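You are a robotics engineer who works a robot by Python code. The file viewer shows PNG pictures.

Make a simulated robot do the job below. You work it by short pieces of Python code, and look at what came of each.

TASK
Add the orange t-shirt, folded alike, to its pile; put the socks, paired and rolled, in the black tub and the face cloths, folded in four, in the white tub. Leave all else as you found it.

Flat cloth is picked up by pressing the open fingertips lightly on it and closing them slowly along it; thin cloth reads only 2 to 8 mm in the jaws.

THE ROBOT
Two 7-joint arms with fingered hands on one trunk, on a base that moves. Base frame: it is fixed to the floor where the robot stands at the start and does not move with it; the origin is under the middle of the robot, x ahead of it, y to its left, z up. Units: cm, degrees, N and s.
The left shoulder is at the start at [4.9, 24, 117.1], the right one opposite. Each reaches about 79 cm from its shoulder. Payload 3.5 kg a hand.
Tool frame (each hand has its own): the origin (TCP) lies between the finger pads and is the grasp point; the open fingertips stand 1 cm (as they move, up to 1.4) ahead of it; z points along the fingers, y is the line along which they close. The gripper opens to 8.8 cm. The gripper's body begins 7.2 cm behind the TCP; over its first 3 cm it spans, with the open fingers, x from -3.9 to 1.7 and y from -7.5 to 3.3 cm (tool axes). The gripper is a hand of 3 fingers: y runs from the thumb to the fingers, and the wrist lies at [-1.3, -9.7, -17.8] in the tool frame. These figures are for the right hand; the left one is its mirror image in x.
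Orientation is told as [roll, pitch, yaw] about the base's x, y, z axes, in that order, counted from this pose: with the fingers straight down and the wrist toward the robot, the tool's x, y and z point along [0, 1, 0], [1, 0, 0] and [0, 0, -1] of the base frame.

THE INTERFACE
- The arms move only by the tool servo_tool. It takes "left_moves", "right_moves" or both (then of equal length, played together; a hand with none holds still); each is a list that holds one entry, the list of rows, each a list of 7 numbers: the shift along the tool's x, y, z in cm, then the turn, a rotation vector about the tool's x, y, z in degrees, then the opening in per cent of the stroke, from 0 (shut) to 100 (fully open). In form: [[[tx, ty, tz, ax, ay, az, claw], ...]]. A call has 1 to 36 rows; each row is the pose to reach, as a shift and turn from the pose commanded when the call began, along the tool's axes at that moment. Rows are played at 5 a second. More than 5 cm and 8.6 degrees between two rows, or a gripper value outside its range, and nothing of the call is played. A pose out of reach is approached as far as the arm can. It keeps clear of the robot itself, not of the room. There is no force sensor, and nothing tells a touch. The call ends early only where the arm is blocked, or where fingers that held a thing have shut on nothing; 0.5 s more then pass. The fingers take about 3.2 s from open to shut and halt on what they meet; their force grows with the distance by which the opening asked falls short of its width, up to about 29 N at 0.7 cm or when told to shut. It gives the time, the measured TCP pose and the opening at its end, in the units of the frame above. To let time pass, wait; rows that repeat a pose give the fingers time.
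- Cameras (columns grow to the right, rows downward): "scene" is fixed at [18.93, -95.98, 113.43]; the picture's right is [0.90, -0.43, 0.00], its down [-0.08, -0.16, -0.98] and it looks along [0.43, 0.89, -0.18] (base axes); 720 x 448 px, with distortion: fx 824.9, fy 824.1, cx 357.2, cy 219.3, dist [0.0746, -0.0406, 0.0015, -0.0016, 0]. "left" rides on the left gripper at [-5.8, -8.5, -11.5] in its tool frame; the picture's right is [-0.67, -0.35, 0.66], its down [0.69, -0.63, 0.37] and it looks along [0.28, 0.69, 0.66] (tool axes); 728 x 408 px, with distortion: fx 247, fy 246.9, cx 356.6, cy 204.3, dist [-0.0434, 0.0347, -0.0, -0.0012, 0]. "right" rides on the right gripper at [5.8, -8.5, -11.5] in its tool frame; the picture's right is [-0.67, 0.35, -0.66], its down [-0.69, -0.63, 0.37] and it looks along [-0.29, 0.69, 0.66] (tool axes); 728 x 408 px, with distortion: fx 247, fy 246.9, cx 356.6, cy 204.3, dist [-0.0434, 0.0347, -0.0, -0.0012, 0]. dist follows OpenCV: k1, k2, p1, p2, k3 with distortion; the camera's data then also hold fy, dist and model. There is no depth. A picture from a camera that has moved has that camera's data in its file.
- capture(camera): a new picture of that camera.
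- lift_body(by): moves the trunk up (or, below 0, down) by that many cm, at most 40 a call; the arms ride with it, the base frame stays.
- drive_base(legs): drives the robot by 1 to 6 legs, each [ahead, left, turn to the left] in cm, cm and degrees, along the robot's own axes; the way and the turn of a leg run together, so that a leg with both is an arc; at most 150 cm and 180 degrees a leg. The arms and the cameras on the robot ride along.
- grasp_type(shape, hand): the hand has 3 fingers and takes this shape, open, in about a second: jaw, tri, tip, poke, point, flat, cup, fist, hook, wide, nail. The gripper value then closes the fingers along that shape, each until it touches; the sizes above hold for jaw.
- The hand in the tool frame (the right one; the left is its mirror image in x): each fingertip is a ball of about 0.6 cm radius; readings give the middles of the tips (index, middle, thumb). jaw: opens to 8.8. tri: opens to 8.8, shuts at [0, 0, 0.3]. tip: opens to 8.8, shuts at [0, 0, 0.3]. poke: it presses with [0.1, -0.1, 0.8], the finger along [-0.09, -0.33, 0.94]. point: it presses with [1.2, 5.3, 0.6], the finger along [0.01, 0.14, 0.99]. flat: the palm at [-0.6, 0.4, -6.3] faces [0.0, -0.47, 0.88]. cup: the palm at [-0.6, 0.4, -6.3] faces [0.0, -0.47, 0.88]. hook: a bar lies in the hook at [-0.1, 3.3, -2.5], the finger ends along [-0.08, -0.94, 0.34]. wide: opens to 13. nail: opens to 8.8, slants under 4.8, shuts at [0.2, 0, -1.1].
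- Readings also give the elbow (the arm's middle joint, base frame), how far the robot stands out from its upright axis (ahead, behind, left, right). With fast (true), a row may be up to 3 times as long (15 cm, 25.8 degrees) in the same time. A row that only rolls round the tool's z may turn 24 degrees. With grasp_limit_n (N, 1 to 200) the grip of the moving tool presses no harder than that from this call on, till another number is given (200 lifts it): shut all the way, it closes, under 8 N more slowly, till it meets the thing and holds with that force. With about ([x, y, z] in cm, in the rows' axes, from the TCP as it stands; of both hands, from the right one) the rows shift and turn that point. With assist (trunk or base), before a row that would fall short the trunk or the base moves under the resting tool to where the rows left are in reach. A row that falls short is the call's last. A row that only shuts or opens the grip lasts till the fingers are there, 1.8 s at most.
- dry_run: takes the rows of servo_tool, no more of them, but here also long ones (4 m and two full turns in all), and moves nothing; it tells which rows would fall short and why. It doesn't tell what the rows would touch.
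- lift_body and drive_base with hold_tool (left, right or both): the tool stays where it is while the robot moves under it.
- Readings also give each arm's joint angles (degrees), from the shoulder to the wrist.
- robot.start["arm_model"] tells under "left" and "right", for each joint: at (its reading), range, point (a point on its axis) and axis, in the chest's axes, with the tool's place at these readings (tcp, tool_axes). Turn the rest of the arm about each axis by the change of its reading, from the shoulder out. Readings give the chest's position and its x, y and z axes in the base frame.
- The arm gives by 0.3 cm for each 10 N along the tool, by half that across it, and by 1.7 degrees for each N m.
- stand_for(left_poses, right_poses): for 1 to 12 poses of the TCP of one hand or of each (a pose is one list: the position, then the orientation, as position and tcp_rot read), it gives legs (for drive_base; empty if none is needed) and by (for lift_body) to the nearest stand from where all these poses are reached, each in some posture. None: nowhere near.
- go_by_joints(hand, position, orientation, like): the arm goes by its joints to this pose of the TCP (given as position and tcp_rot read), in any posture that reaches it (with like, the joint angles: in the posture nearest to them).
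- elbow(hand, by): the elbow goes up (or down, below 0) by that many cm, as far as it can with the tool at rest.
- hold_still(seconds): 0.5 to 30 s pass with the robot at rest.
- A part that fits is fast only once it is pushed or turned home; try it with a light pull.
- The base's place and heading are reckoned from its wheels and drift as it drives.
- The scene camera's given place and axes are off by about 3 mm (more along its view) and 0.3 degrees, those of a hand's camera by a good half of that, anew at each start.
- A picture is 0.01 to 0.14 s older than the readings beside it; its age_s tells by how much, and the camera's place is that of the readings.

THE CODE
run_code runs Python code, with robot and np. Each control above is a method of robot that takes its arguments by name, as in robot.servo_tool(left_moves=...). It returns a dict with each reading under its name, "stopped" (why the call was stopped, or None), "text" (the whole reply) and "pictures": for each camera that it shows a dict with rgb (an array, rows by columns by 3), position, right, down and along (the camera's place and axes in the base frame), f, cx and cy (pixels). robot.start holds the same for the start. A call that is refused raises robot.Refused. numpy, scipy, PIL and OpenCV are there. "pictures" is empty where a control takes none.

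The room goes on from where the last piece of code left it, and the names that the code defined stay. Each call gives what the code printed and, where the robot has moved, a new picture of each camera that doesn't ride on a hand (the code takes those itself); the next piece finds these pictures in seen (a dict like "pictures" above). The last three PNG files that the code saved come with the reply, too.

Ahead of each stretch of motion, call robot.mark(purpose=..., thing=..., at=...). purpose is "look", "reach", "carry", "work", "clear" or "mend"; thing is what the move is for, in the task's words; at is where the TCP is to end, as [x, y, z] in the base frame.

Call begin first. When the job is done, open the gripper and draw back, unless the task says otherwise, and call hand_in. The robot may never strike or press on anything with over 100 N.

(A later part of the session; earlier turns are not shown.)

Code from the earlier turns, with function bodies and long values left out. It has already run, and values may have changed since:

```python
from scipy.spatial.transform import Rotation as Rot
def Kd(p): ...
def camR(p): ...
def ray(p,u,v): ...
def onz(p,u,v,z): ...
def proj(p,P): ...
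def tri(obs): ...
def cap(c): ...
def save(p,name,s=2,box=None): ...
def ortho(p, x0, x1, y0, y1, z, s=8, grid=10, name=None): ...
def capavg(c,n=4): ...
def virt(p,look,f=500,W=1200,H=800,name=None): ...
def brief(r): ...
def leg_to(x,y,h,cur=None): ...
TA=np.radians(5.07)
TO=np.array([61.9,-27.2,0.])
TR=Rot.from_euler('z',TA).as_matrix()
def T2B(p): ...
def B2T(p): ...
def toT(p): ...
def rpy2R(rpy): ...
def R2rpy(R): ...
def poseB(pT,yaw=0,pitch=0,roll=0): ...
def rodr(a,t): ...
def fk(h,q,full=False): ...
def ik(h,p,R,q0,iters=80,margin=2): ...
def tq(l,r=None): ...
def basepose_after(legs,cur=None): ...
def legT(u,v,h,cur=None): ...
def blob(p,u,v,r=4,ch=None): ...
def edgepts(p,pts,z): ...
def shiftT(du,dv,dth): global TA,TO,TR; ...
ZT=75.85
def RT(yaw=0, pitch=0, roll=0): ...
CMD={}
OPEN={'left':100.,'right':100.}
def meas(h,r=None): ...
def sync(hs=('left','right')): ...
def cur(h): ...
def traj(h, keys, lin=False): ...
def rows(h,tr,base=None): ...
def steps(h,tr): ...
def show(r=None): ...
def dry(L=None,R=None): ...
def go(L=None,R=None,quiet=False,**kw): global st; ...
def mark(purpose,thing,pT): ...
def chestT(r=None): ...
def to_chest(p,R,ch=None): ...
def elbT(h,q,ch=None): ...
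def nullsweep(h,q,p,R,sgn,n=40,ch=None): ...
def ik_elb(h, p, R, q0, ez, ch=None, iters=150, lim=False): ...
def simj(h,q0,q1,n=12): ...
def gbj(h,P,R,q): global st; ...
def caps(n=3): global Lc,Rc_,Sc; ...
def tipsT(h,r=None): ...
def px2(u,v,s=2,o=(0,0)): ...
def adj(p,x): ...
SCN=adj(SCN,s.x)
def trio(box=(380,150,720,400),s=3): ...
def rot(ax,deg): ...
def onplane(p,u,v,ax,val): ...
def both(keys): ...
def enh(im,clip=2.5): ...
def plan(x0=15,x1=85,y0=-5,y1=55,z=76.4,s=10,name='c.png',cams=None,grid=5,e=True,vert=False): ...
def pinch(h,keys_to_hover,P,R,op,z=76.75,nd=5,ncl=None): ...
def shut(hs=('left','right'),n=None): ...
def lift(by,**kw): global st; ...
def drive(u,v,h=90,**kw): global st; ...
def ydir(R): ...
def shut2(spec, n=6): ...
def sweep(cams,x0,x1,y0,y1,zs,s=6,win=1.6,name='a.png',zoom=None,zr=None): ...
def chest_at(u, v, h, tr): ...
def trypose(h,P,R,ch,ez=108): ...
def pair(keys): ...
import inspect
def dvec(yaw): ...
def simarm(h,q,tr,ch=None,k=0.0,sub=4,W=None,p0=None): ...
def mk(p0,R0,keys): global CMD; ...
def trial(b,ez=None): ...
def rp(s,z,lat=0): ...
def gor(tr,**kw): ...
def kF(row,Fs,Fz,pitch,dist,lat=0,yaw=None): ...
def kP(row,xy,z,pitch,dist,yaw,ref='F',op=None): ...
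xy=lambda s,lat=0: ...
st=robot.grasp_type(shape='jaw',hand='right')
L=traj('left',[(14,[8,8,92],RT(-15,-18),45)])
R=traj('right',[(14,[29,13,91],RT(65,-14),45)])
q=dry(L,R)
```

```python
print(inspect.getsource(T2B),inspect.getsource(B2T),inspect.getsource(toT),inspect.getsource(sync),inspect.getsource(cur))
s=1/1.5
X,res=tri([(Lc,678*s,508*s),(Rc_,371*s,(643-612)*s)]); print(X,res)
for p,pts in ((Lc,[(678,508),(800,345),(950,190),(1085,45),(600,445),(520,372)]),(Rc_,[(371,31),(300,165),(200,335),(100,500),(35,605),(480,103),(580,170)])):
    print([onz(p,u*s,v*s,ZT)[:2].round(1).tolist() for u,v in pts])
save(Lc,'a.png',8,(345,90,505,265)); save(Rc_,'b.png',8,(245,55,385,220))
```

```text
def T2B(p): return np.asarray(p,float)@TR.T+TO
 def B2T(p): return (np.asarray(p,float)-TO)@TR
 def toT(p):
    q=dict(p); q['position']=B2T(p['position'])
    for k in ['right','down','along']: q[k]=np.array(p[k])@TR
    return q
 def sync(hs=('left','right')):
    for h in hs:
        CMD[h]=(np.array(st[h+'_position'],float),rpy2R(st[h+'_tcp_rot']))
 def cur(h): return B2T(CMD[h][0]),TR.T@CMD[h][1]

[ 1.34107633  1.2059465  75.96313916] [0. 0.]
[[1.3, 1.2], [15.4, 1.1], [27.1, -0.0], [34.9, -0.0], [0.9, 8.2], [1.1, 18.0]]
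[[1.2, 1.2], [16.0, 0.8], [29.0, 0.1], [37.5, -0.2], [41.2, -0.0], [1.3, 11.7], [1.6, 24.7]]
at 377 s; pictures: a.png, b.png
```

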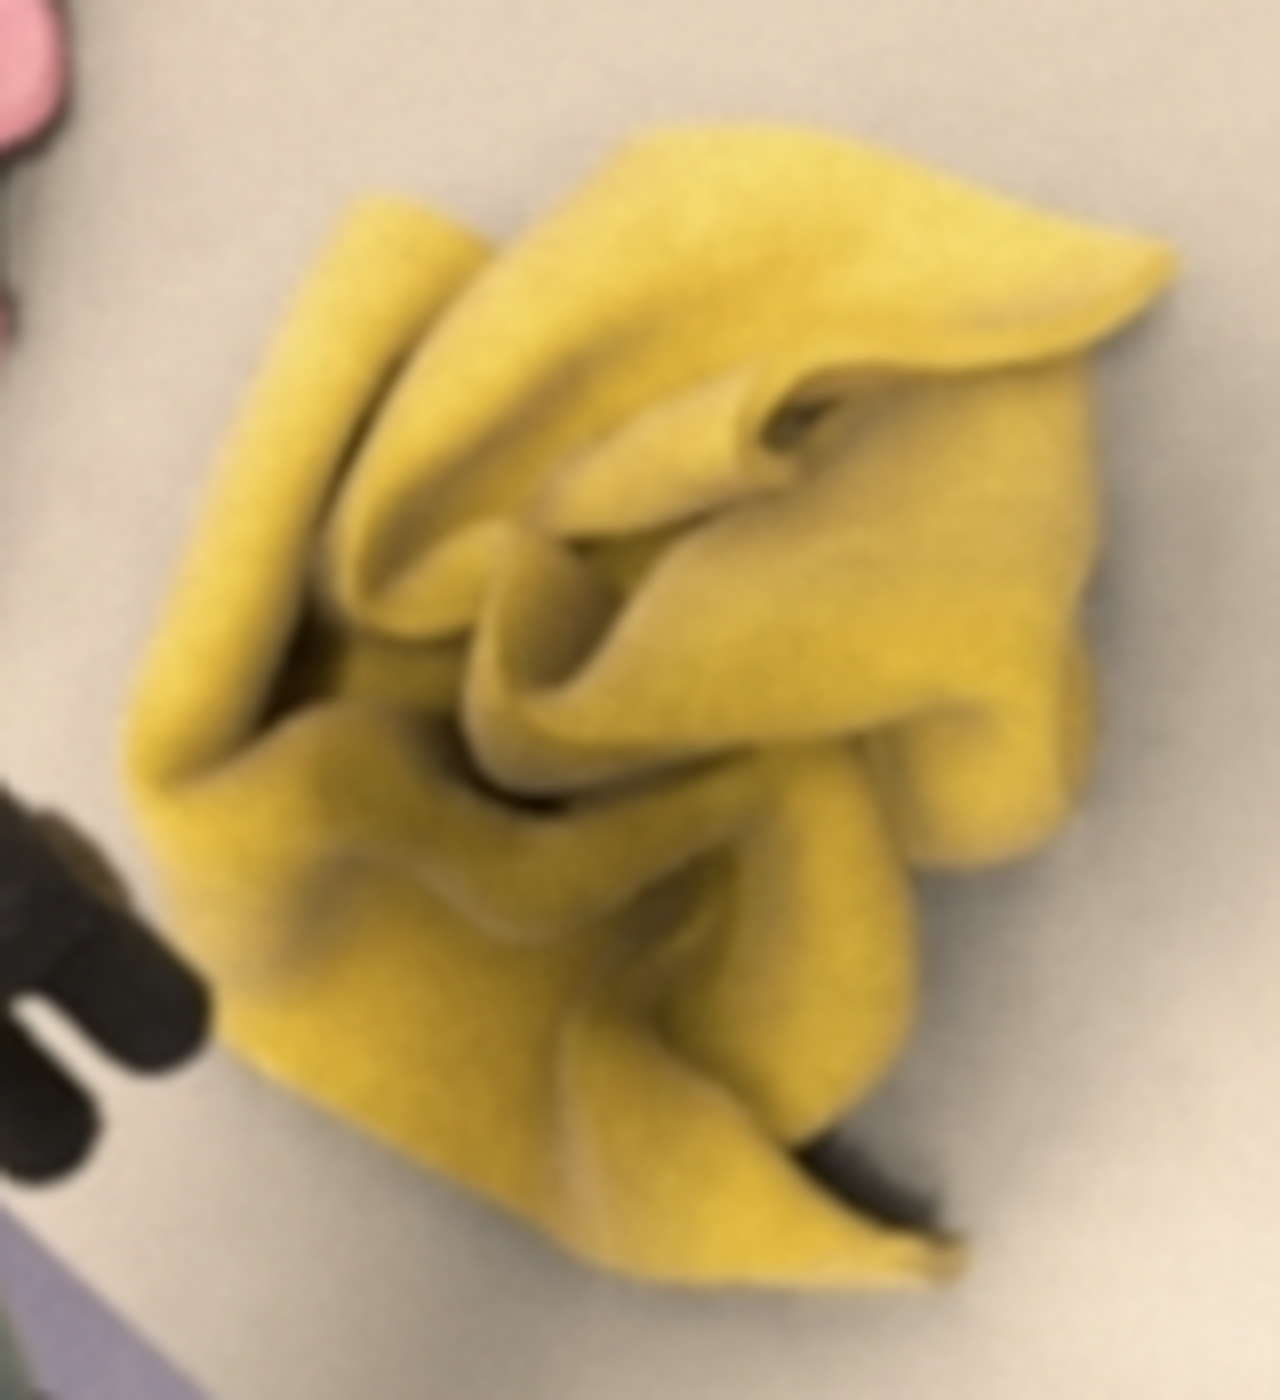

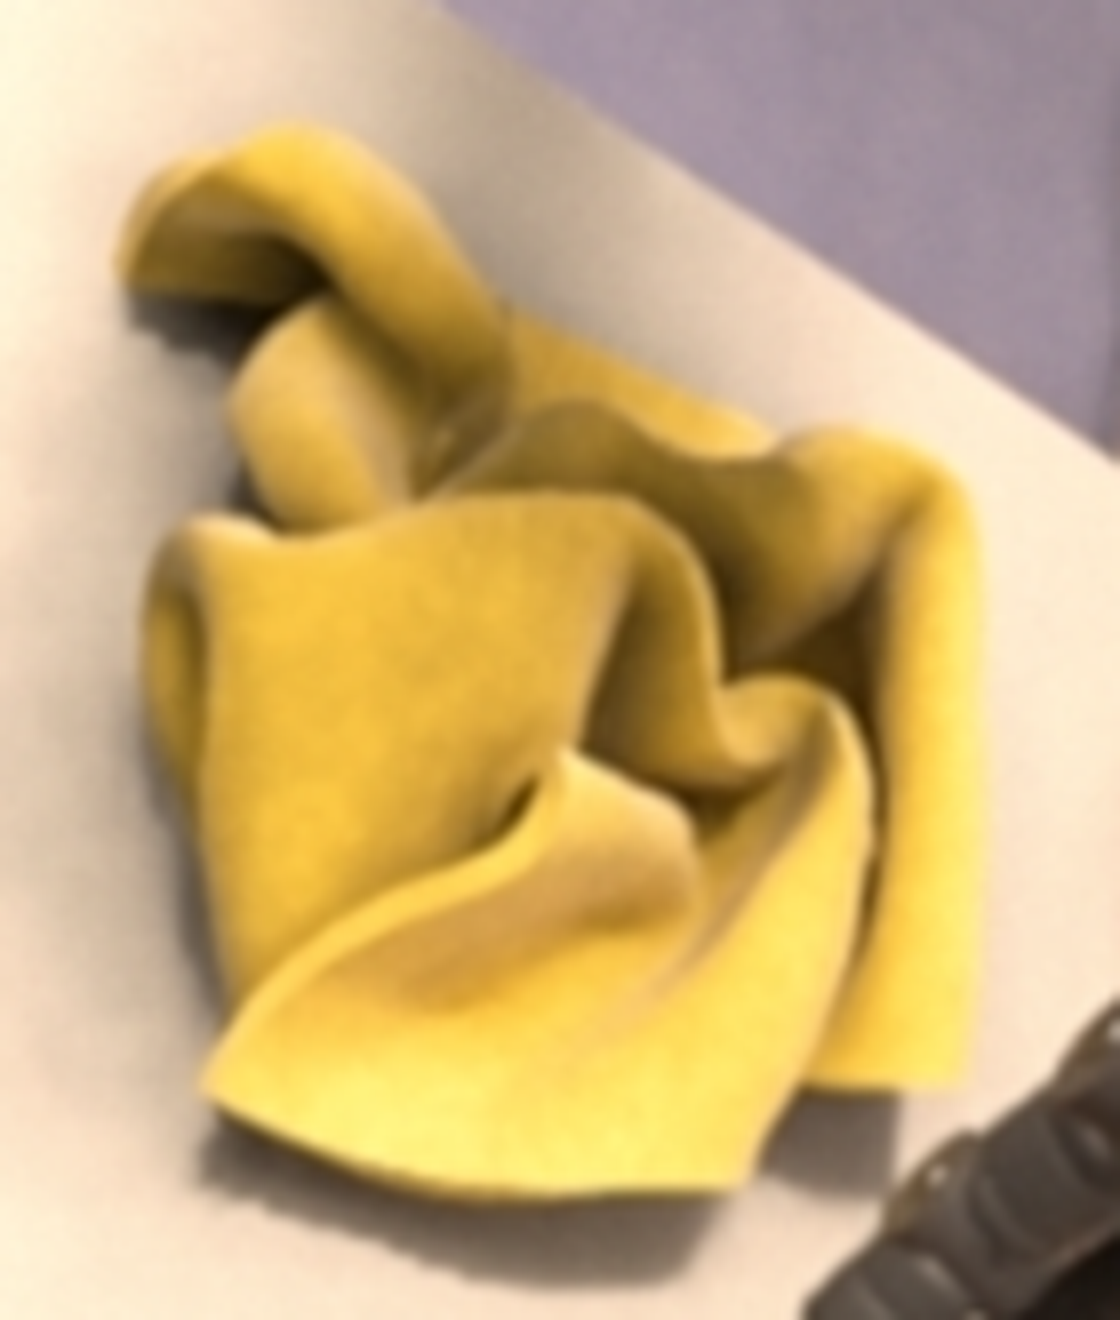

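```python
def rereg(du,dv,da):
    global TO,TA,TR,Lc,Rc_
    def fromT(p):
        q=dict(p); q['position']=T2B(p['position'])
        for k in ['right','down','along']: q[k]=TR@np.array(p[k])
        return q
    a,b=fromT(Lc),fromT(Rc_)
    TO=T2B([du,dv,0]); TA=TA+np.radians(da); TR=Rot.from_euler('z',TA).as_matrix()
    Lc,Rc_=toT(a),toT(b)
print(TR, Rot.from_euler('z',TA).as_matrix())
rereg(1.3,1.2,-2.0); show()
l=lambda x,y:(Lc,345+x/8-.44,90+y/8-.44); r=lambda x,y:(Rc_,245+x/8-.44,55+y/8-.44); s_=lambda x,y:(Sc,385+x/9-.44,305+y/9-.44)
print('A',tri([l(1180,258),r(200,1085),s_(1358,420)]))
print('A2',tri([l(1180,258),r(200,1085)]))
print('edge fold',tri([l(625,145),r(742,1188)]))
print('arch',tri([l(765,375),r(565,750),s_(990,205)]))
print('B',tri([l(965,1260),r(125,290),s_(885,845)]))
sweep([Rc_,Lc],2,26,0,24,np.arange(ZT,ZT+8,0.2),8,win=1.3,name='a.png')
```

```text
[[ 0.99760044 -0.06923414  0.        ]
 [ 0.06923414  0.99760044  0.        ]
 [ 0.          0.          1.        ]] [[ 0.99760044 -0.06923414  0.        ]
 [ 0.06923414  0.99760044  0.        ]
 [ 0.          0.          1.        ]]
left T [ 6.4   7.02 91.97] err [-0.06 -0.01 -0.03] rot err 0.3 w 3.86 elb [-22.  -8. 112.] q [78, 78, -56, 135, 108, -97, 91]
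right T [27.3  12.78 90.96] err [ 0.02  0.02 -0.04] rot err 0.4 w 3.98 elb [ 60.   6. 105.] q [83, 42, -56, 110, 107, -97, 46]
t 377.4 base [ 27.4 -33.1] 92.0 chest [ 26.8 -29.2 109. ] bow 12.4 [-17.1, 28.3]
A (array([21.25208159,  9.22392534, 78.44741601]), array([0.05, 0.09, 0.13]))
A2 (array([21.20837516,  9.25476068, 78.5365657 ]), array([0.01, 0.01]))
edge fold (array([19.73592082, 17.02127026, 78.87066119]), array([0.06, 0.06]))
arch (array([16.54583911, 11.55661569, 81.93352862]), array([0.3 , 0.33, 0.3 ]))
B (array([ 8.98495841,  4.47362307, 76.43896809]), array([0.1 , 0.11, 0.08]))
at 377 s; pictures: a.png
```

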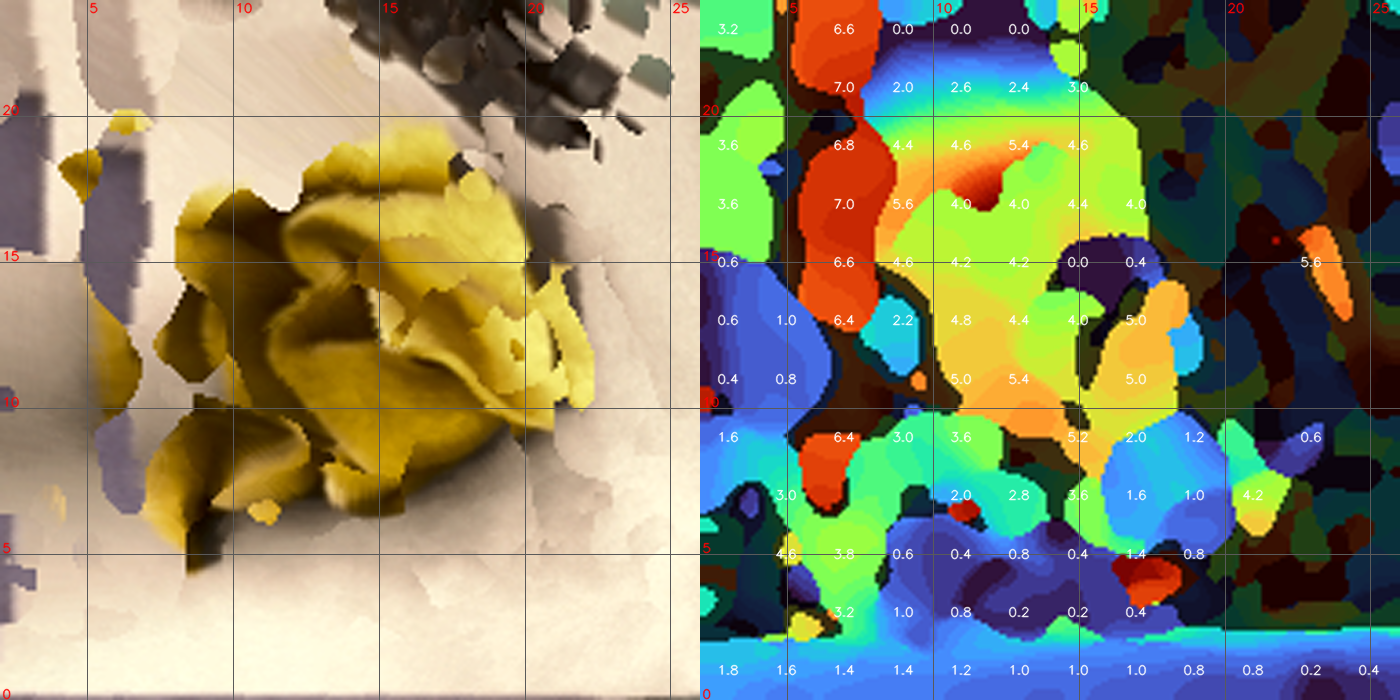

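```python
mark('reach','face cloths',[19.9,11.2,78.6])
Rg=RT(72,38)
R=traj('right',[(7,[23.5,10.3,82],Rg,40),(10,[21.0,10.9,78.8],Rg,40),(16,[19.9,11.2,78.5],Rg,0)])
o=simarm('right',st['right_joint angles'],R)
for i in (3,6,9,15): print(o[i][0].round(0),o[i][1].round(0),o[i][2].round(2),o[i][3].round(0))
q=dry(None,R)
```

```text
[ 51.  42. -43. 122.  75. -67.  24.] [65. -3. 92.] 0.0 [ 39.   7. 100.]
[ 34.  39. -42. 117.  73. -33. -13.] [66. -9. 86.] 0.0 [42.  6. 90.]
[ 35.  34. -45. 109.  73. -30. -19.] [63. -9. 85.] 0.0 [39.  6. 87.]
[ 36.  32. -46. 108.  71. -30. -18.] [62. -9. 85.] 0.0 [38.  7. 87.]
right (np.float64(1.6), np.float64(7.5)) 16
every row is in reach
right fingertips at the last pose, as now bent (base frame): [[82.0, -13.5, 79.7], [82.4, -12.2, 79.8], [86.2, -14.2, 76.7]]
at 377 s; pictures: scene
```

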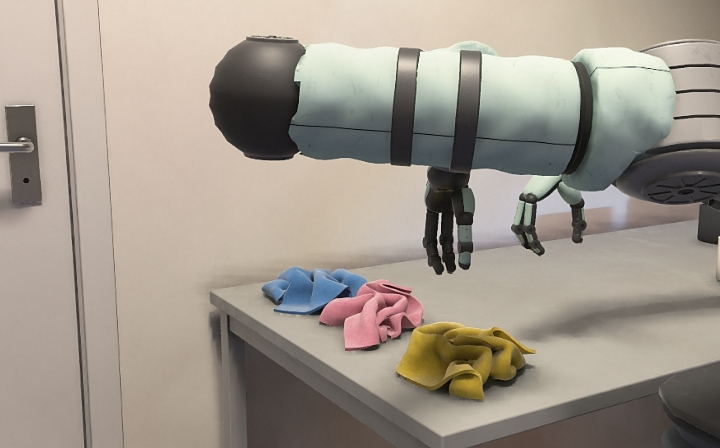

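```python
Rg=RT(72,35)
gor(traj('right',[(7,[23.5,10.3,82],Rg,40),(10,[21.1,10.9,78.7],Rg,40)]),quiet=True)
caps(2); save(Sc,'c.png',6,(440,270,620,400))
gor(traj('right',[(6,[19.9,11.2,78.4],Rg,0)]),grasp_limit_n=14,quiet=True); print(st['right_grip_width'])
mark('work','face cloths',[34,14,121])
gor(traj('right',[(6,[23,11.5,88],RT(60,22),0)]))
caps(3); trio()
```

```text
steps (np.float64(1.6), np.float64(7.0)) lowest elbow [63. -9. 85.] max err 0.00 qend [ 36.  33. -45. 110.  70. -34. -13.]
steps (np.float64(0.2), np.float64(0.0)) lowest elbow [62. -8. 85.] max err 0.00 qend [ 37.  31. -45. 108.  68. -34. -12.]
0.62
steps (np.float64(1.7), np.float64(2.9)) lowest elbow [62. -8. 85.] max err 0.00 qend [ 45.  31. -36. 125.  61. -75.  34.]
left T [ 6.4   7.03 91.97] err [-0.06 -0.   -0.03] rot err 0.4 w 3.86 elb [-22.  -8. 112.] q [78, 78, -56, 135, 108, -97, 91]
right T [23.08 11.54 88.  ] err [0.08 0.04 0.  ] rot err 0.1 w 0.0 elb [61. -5. 87.] q [45, 31, -36, 126, 61, -76, 35]
t 383.1 base [ 27.4 -33.1] 92.0 chest [ 26.8 -29.3 109. ] bow 12.4 [-17.1, 28.3]
at 383 s; pictures: scene, c.png, a.png, b.png
```

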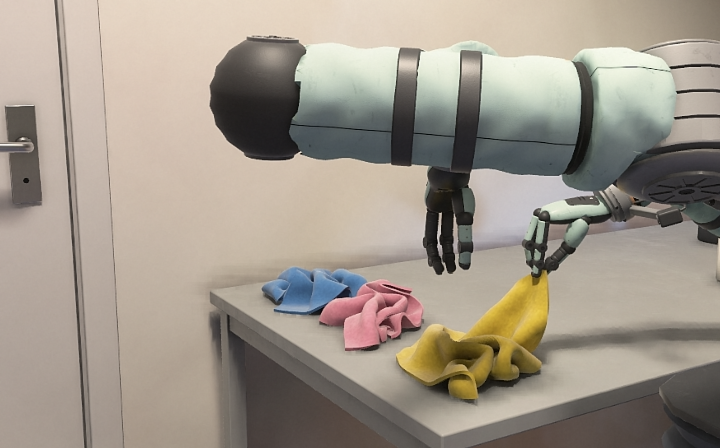

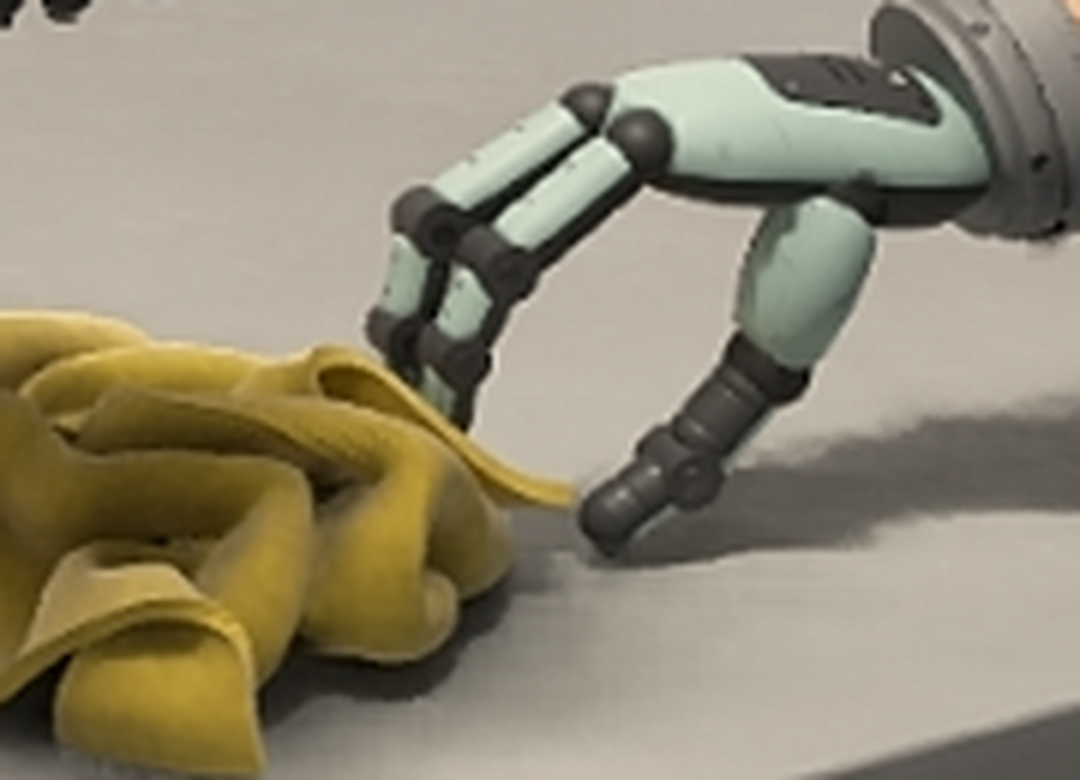

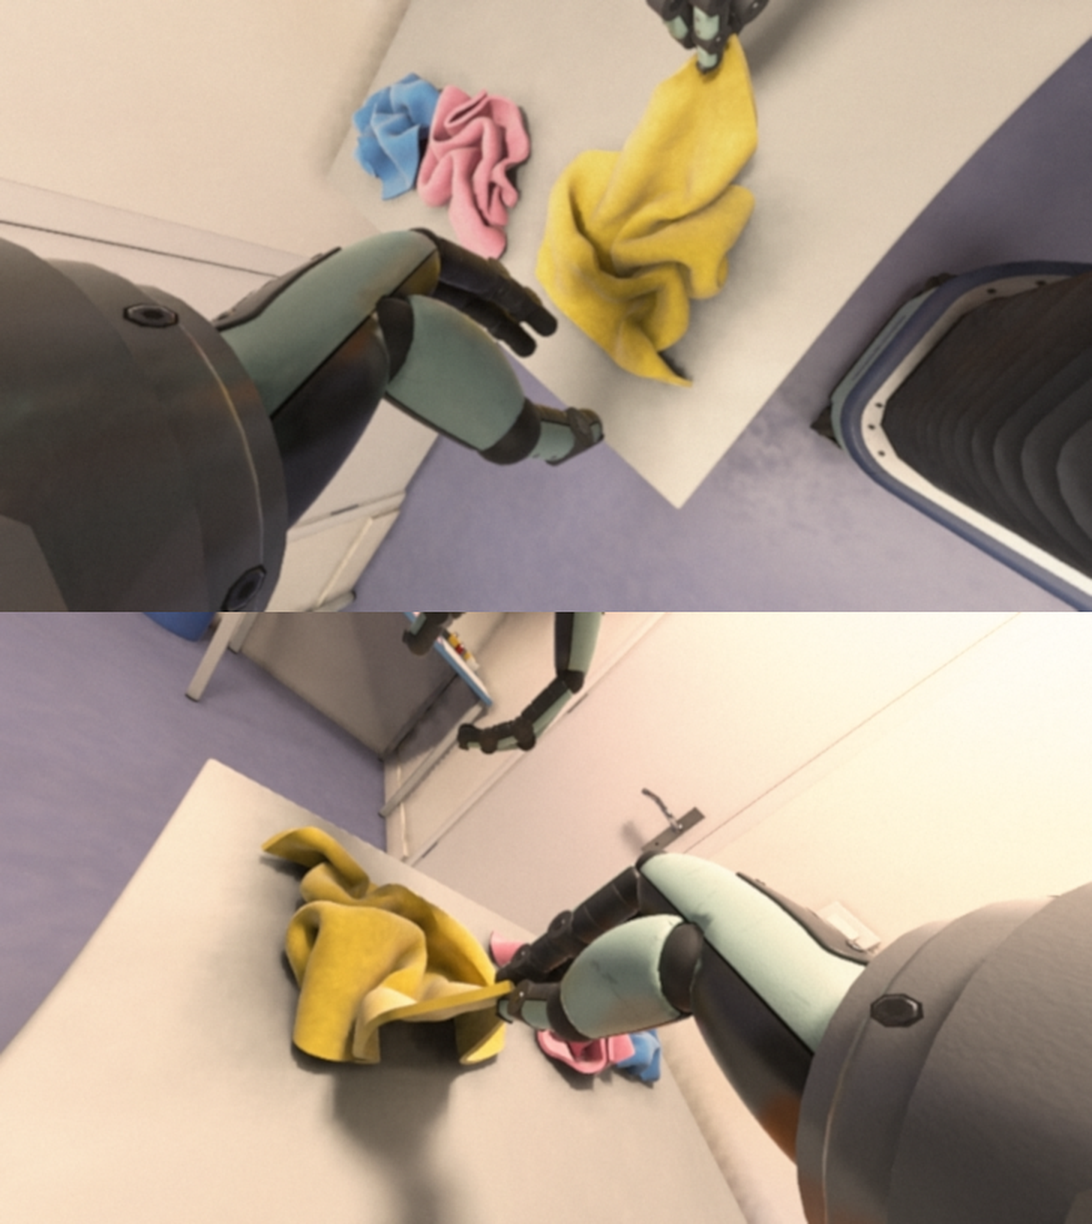

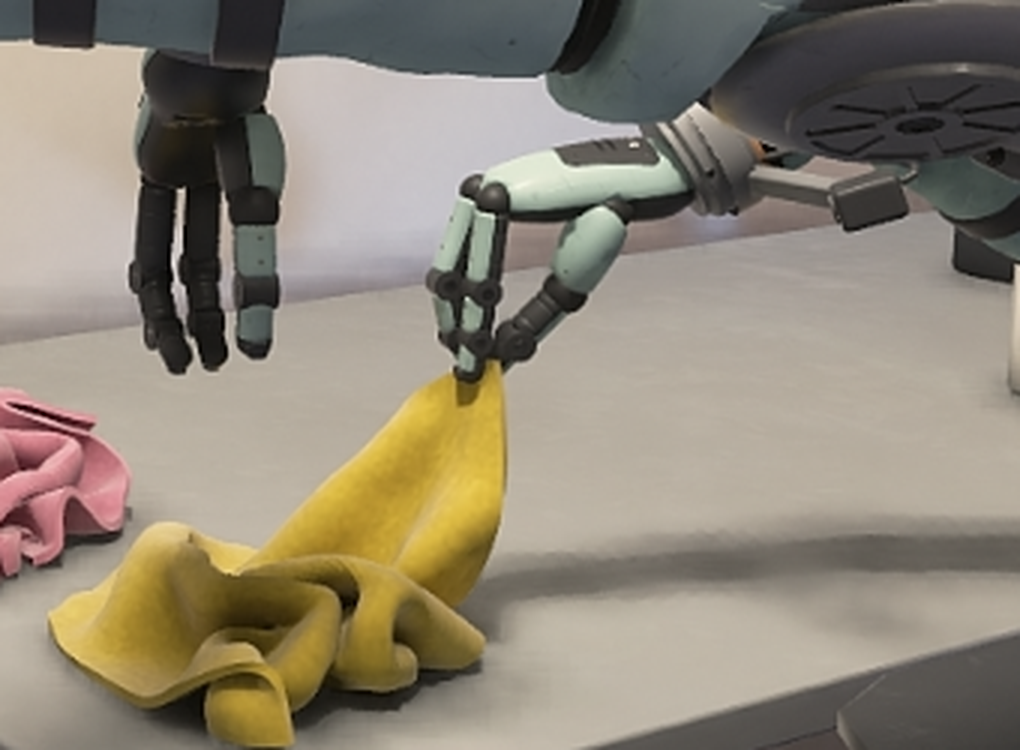

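```python
R=traj('right',[(6,[27,12,102],RT(40,20),0),(14,[37,14,120],RT(12,22),0)])
L=traj('left',[(14,[9,9,95],RT(-55,15),60)])
for h,t in (('left',L),('right',R)): print(simarm(h,st[h+'_joint angles'],t)[-1])
q=dry(L,R)
if 'every row is in reach' in q['text']:
    go(L,R); caps(3); trio((440,60,720,400),3)
```

```text
(array([ 48.84390536,  88.44226012, -32.67641829, 135.52375659,
        99.71418443, -44.49037304,  16.67218994]), array([-25.9329996 , -15.49937994, 109.48620996]), np.float64(1.6928220887289288e-08), array([ -3.16591443,   2.03250489, 109.67235828]))
(array([ 100.91857969,   59.725854  ,  -30.06924728,  124.87983985,
        115.65181793, -134.11096547,  115.08271685]), array([ 65.46912258,   2.48536623, 117.41825974]), np.float64(1.9578659257693226e-09), array([ 41.49095618,  -1.04009117, 132.84981897]))
left (np.float64(0.3), np.float64(3.8)) 14
right (np.float64(2.7), np.float64(3.5)) 14
every row is in reach
left fingertips at the last pose, as now bent (base frame): [[75.8, -15.1, 95.4], [74.9, -13.9, 95.4], [71.5, -17.7, 94.1]]
right fingertips at the last pose, as now bent (base frame): [[100.6, -10.1, 119.7], [102.1, -10.3, 119.7], [101.5, -10.7, 119.5]]
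left T [ 8.95  9.02 95.04] err [-0.05  0.02  0.04] rot err 0.3 w 5.1 elb [-26. -16. 109.] q [47, 88, -30, 136, 101, -46, 17]
right T [ 37.08  14.01 120.  ] err [0.08 0.01 0.  ] rot err 0.3 w 0.0 elb [ 66.   2. 118.] q [103, 62, -32, 125, 116, -132, 115]
t 386.9 base [ 27.4 -33.1] 92.0 chest [ 26.8 -29.3 109. ] bow 12.4 [-17.1, 28.3]
at 387 s; pictures: scene, a.png, b.png
```

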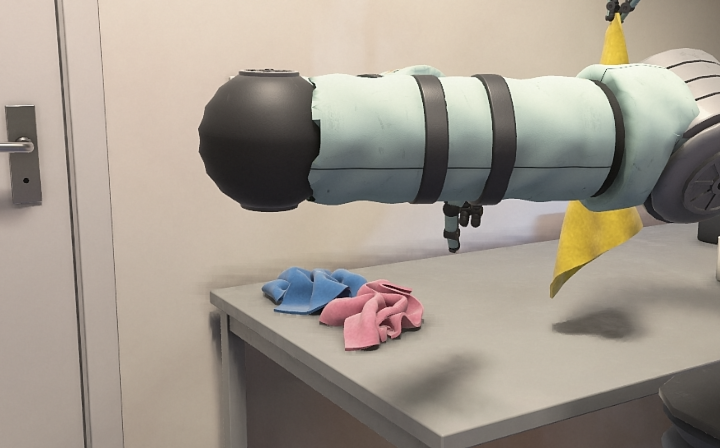

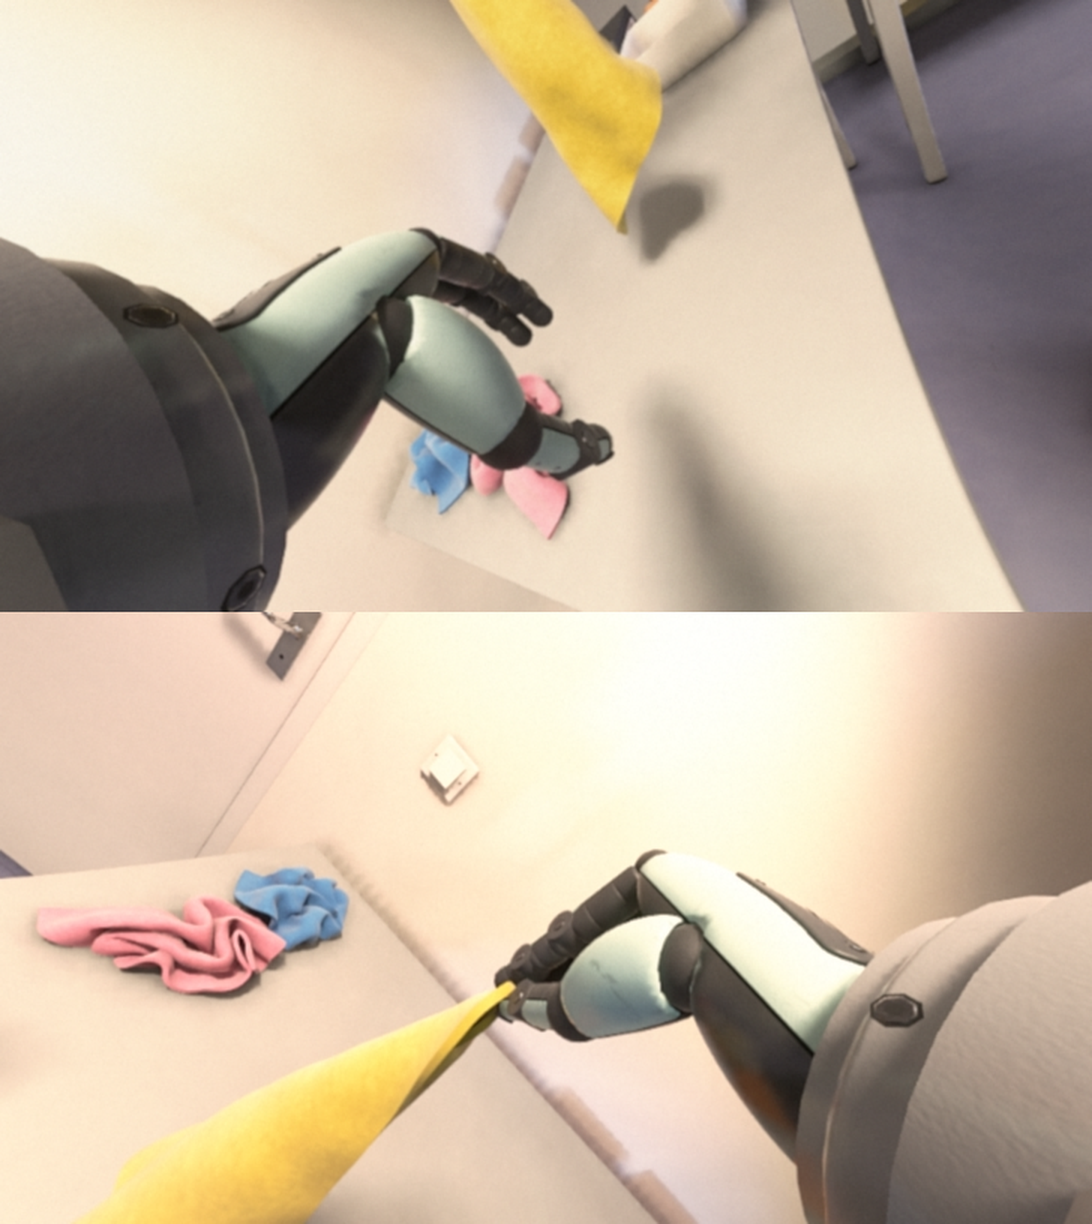

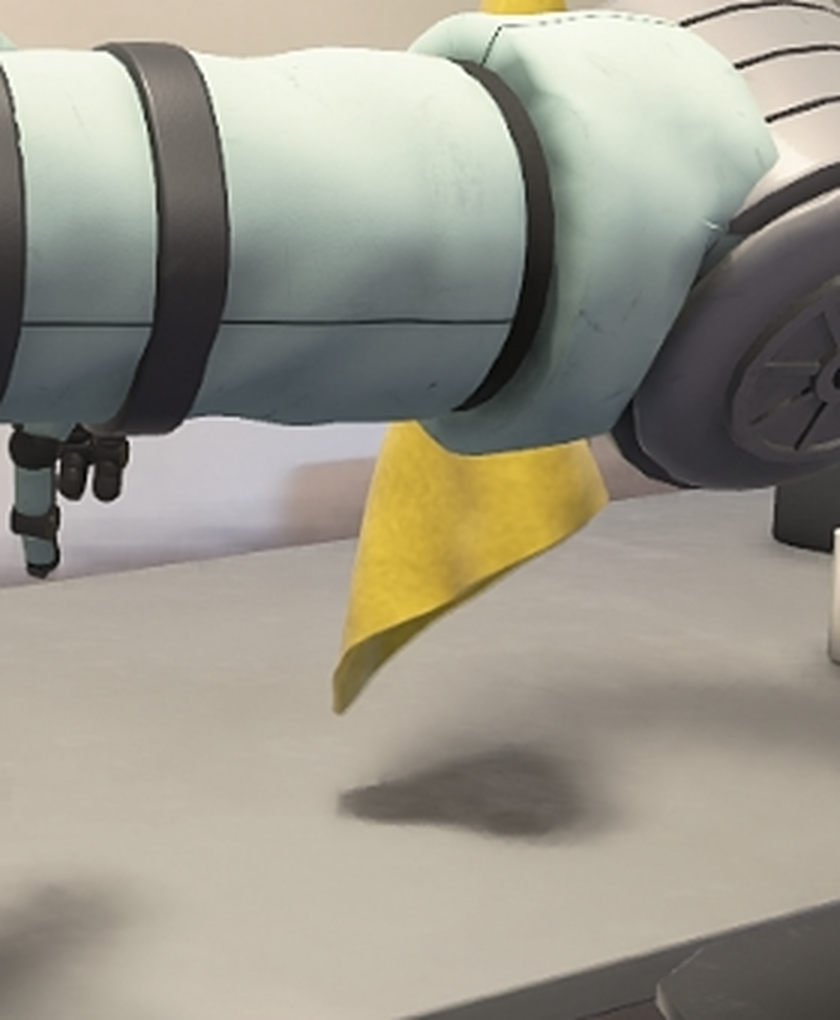

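```python
save(Lc,'a.png',6,(280,0,500,180)); save(Sc,'b.png',8,(530,180,680,340))
print(tri([(Lc,625/1.5,233/1.5),(Sc,552.5,297.5)]))
print(tri([(Lc,662/1.5,82/1.5),(Sc,642.5,226)]))
```

```text
(array([34.68026355, 19.47254161, 81.13207488]), array([0.46, 0.46]))
(array([37.42915642,  7.67722254, 92.52431454]), array([0.64, 0.64]))
at 387 s; pictures: a.png, b.png
```

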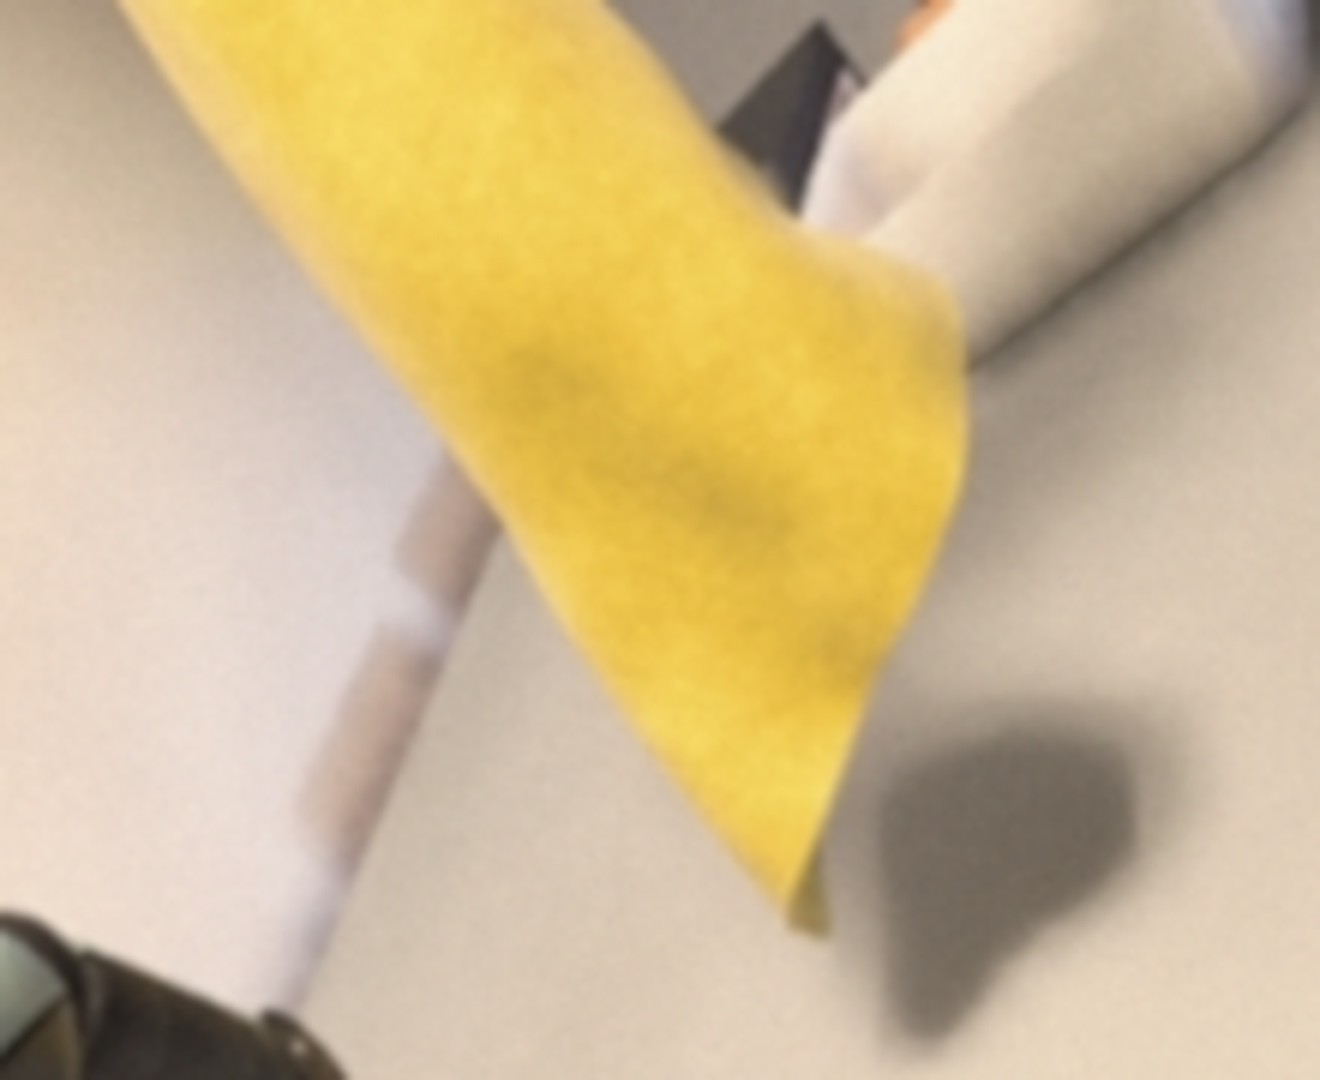

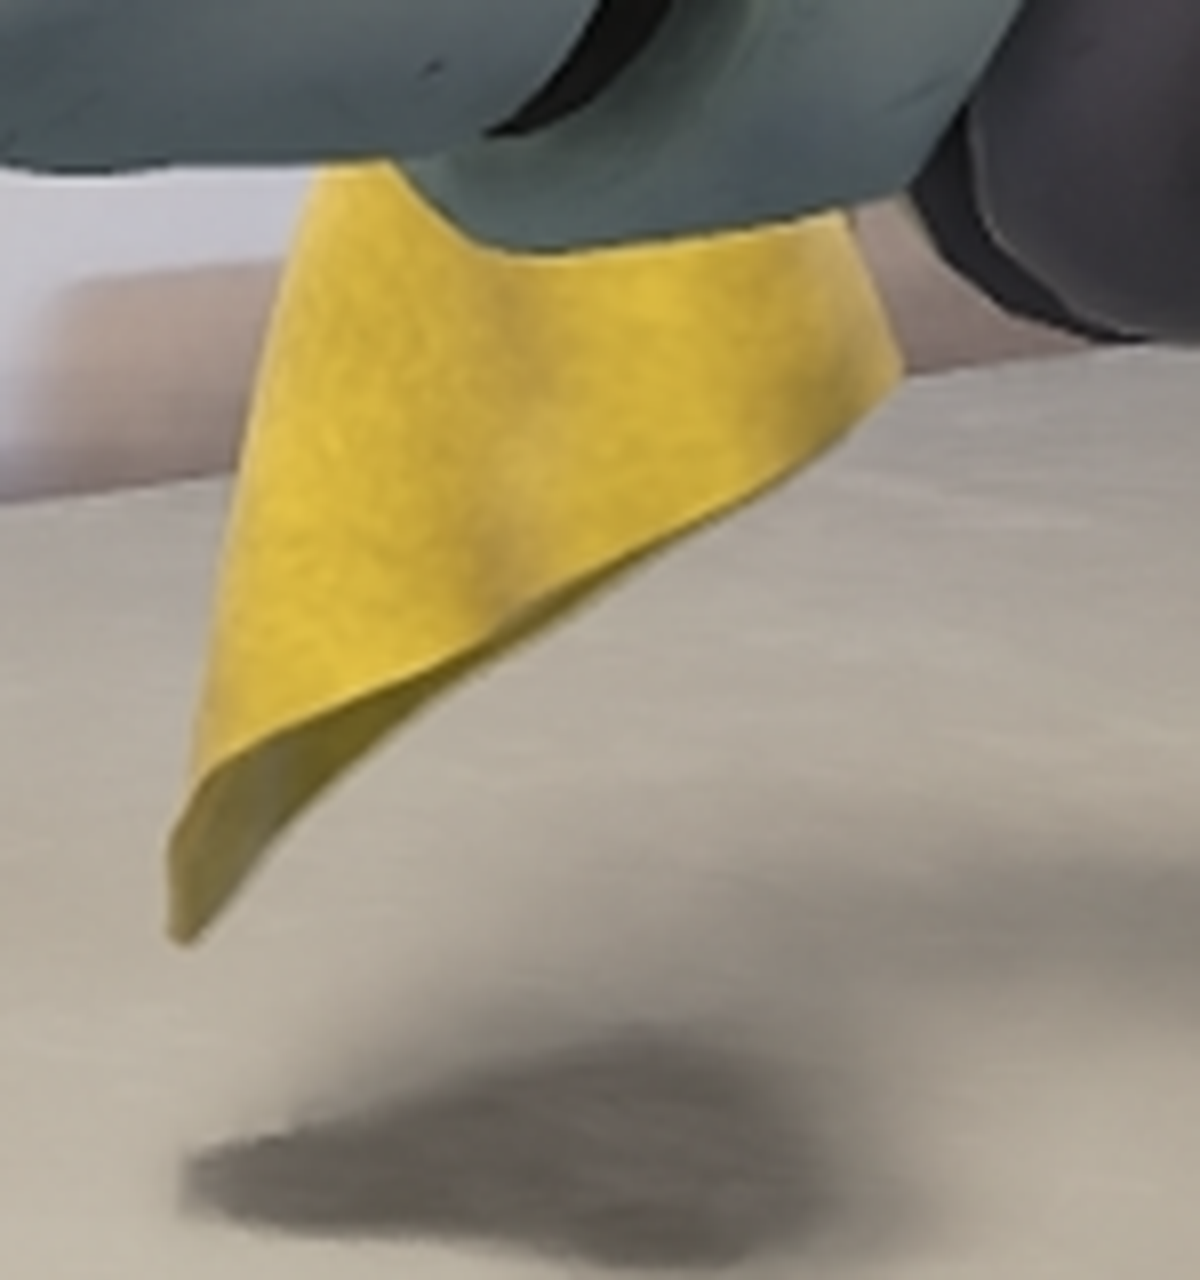

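```python
def Rlat(az,el=0,h='left'):
    # tool z horizontal at azimuth az (0 = away, + = left), raised by el; left hand: fingers on the left
    z=dvec(az); y=dvec(az+90) if h=='left' else dvec(az-90)
    z2=z*np.cos(np.radians(el))+np.array([0,0,np.sin(np.radians(el))])
    return np.array([np.cross(y,z2),y,z2]).T
def mkh(h,p0,R0,keys):
    old=dict(CMD); CMD[h]=(T2B(np.array(p0,float)),TR@R0); t=traj(h,keys); CMD.update(old); return t
def trial2(b,h,keys):
    ch=chest_at(*b); q0=np.array(st[h+'_joint angles']); c,Rc=ch; a,B=fk(h,q0); p0=c+Rc@a; R0=Rc@B
    t=mkh(h,p0,R0,keys); o=simarm(h,q0,t,ch); print(h,b,p0.round(0),steps(h,t))
    for k in keys:
        q,e,err,w=o[k[0]-1]; print('  ',k[0],q.round(0).astype(int).tolist(),'elb',e.round(0),'wr',w.round(0),'err %.1f'%err)
b=(41,-30,90,-5)
trial2(b,'right',[(8,[50,28,118],RT(-25,0),0),(24,[56,30,108],RT(0,15),0)])
trial2(b,'left',[(16,[38,16,91],Rlat(-35,-10),60),(20,[46,23,90],Rlat(-35,-10),60),(36,[28,30,108],RT(0,15),0)])
```

```text
right (41, -30, 90, -5) [ 53.  15. 125.] (np.float64(16.1), np.float64(6.6))
   8 [114, 42, -60, 79, 121, -141, 133] elb [ 70.   6. 124.] wr [ 47.  19. 136.] err 0.0
   24 [80, 53, -40, 107, 79, -110, 94] elb [ 80.   4. 111.] wr [ 57.  16. 123.] err 0.0
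left (41, -30, 90, -5) [ 25.  12. 100.] (np.float64(16.4), np.float64(7.6))
   16 [-17, -23, -30, 123, -40, -29, 102] elb [ 30. -33.  86.] wr [35. -5. 91.] err 2.5
   20 [9, -23, -28, 100, -59, -44, 138] elb [ 30. -22.  84.] wr [43.  3. 91.] err 1.5
   36 [70, -11, 17, 105, 27, -132, 43] elb [28.  2. 97.] wr [ 27.  16. 123.] err 0.0
at 387 s; pictures: none, as the robot has not moved
```

```python
b=(41,-31,90,-8)
trial2(b,'right',[(8,[52,24,119],RT(-22,-2),0)])
trial2(b,'left',[(8,[29,12,97],Rlat(-55,-40),60),(14,[45,21,91],Rlat(-55,-40),60),(30,[28,30,108],RT(0,15),0)])
```

```text
right (41, -31, 90, -8) [ 53.  15. 120.] (np.float64(15.9), np.float64(6.8))
   8 [123, 50, -62, 84, 134, -143, 134] elb [ 73.   4. 125.] wr [ 50.  15. 137.] err 0.0
left (41, -31, 90, -8) [25. 11. 95.] (np.float64(15.9), np.float64(12.1))
   8 [47, 56, -32, 144, 65, -123, 172] elb [-4. -5. 95.] wr [ 22.   1. 106.] err 7.1
   14 [63, 26, -55, 119, 42, -115, 169] elb [12.  3. 92.] wr [ 39.   5. 101.] err 0.0
   30 [92, 54, -46, 104, 85, -110, 97] elb [  3.   5. 111.] wr [ 27.  16. 123.] err 0.0
at 387 s; pictures: none, as the robot has not moved
```

```python
b=(41,-31,90,-8)
trial2(b,'left',[(8,[37,10,95],RT(-75,0,35),60),(14,[50,19,91],RT(-80,0,40),60),(30,[28,30,108],RT(-110,0,0),0)])
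mark('reach','face cloths',[50,19,91])
drive(41,-31,90)
R=traj('right',[(8,[52,26,118],RT(5,-2),0)]); L=traj('left',[(8,[37,10,95],RT(-75,0,35),60)])
q=dry(L,R)
if 'every row is in reach' in q['text']:
    go(L,R); st=robot.hold_still(seconds=1.0); caps(3); trio((440,0,720,340),3)
```

```text
left (41, -31, 90, -8) [25. 11. 95.] (np.float64(16.9), np.float64(6.1))
   8 [81, 52, -58, 144, 74, -98, 50] elb [  2.   4. 105.] wr [ 30.  -1. 110.] err 0.0
   14 [83, 28, -65, 111, 57, -84, 32] elb [ 14.   8. 102.] wr [ 42.   7. 105.] err 0.0
   30 [108, 37, -52, 33, 164, -137, -27] elb [ 13.   8. 116.] wr [ 19.  34. 126.] err 0.7
left (np.float64(1.6), np.float64(5.0)) 8
right (np.float64(1.3), np.float64(3.1)) 8
every row is in reach
left fingertips at the last pose, as now bent (base frame): [[104.5, -13.6, 94.5], [104.1, -12.5, 95.3], [98.1, -15.2, 94.8]]
right fingertips at the last pose, as now bent (base frame): [[115.1, 2.2, 117.6], [116.5, 2.0, 117.8], [115.9, 1.6, 117.8]]
left T [36.9   9.97 94.99] err [-0.1  -0.03 -0.01] rot err 0.2 w 5.12 elb [ 6.  3. 95.] q [63, 35, -40, 144, 81, -123, 46]
right T [ 51.86  25.96 118.  ] err [-0.14 -0.04  0.  ] rot err 0.0 w 0.0 elb [ 74.   6. 118.] q [108, 48, -40, 86, 122, -138, 101]
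t 391.1 base [ 40.5 -30.7] 89.9 chest [ 40.4 -27.  109. ] bow 12.4 [-17.0, 28.4]
at 392 s; pictures: scene, a.png, b.png
```

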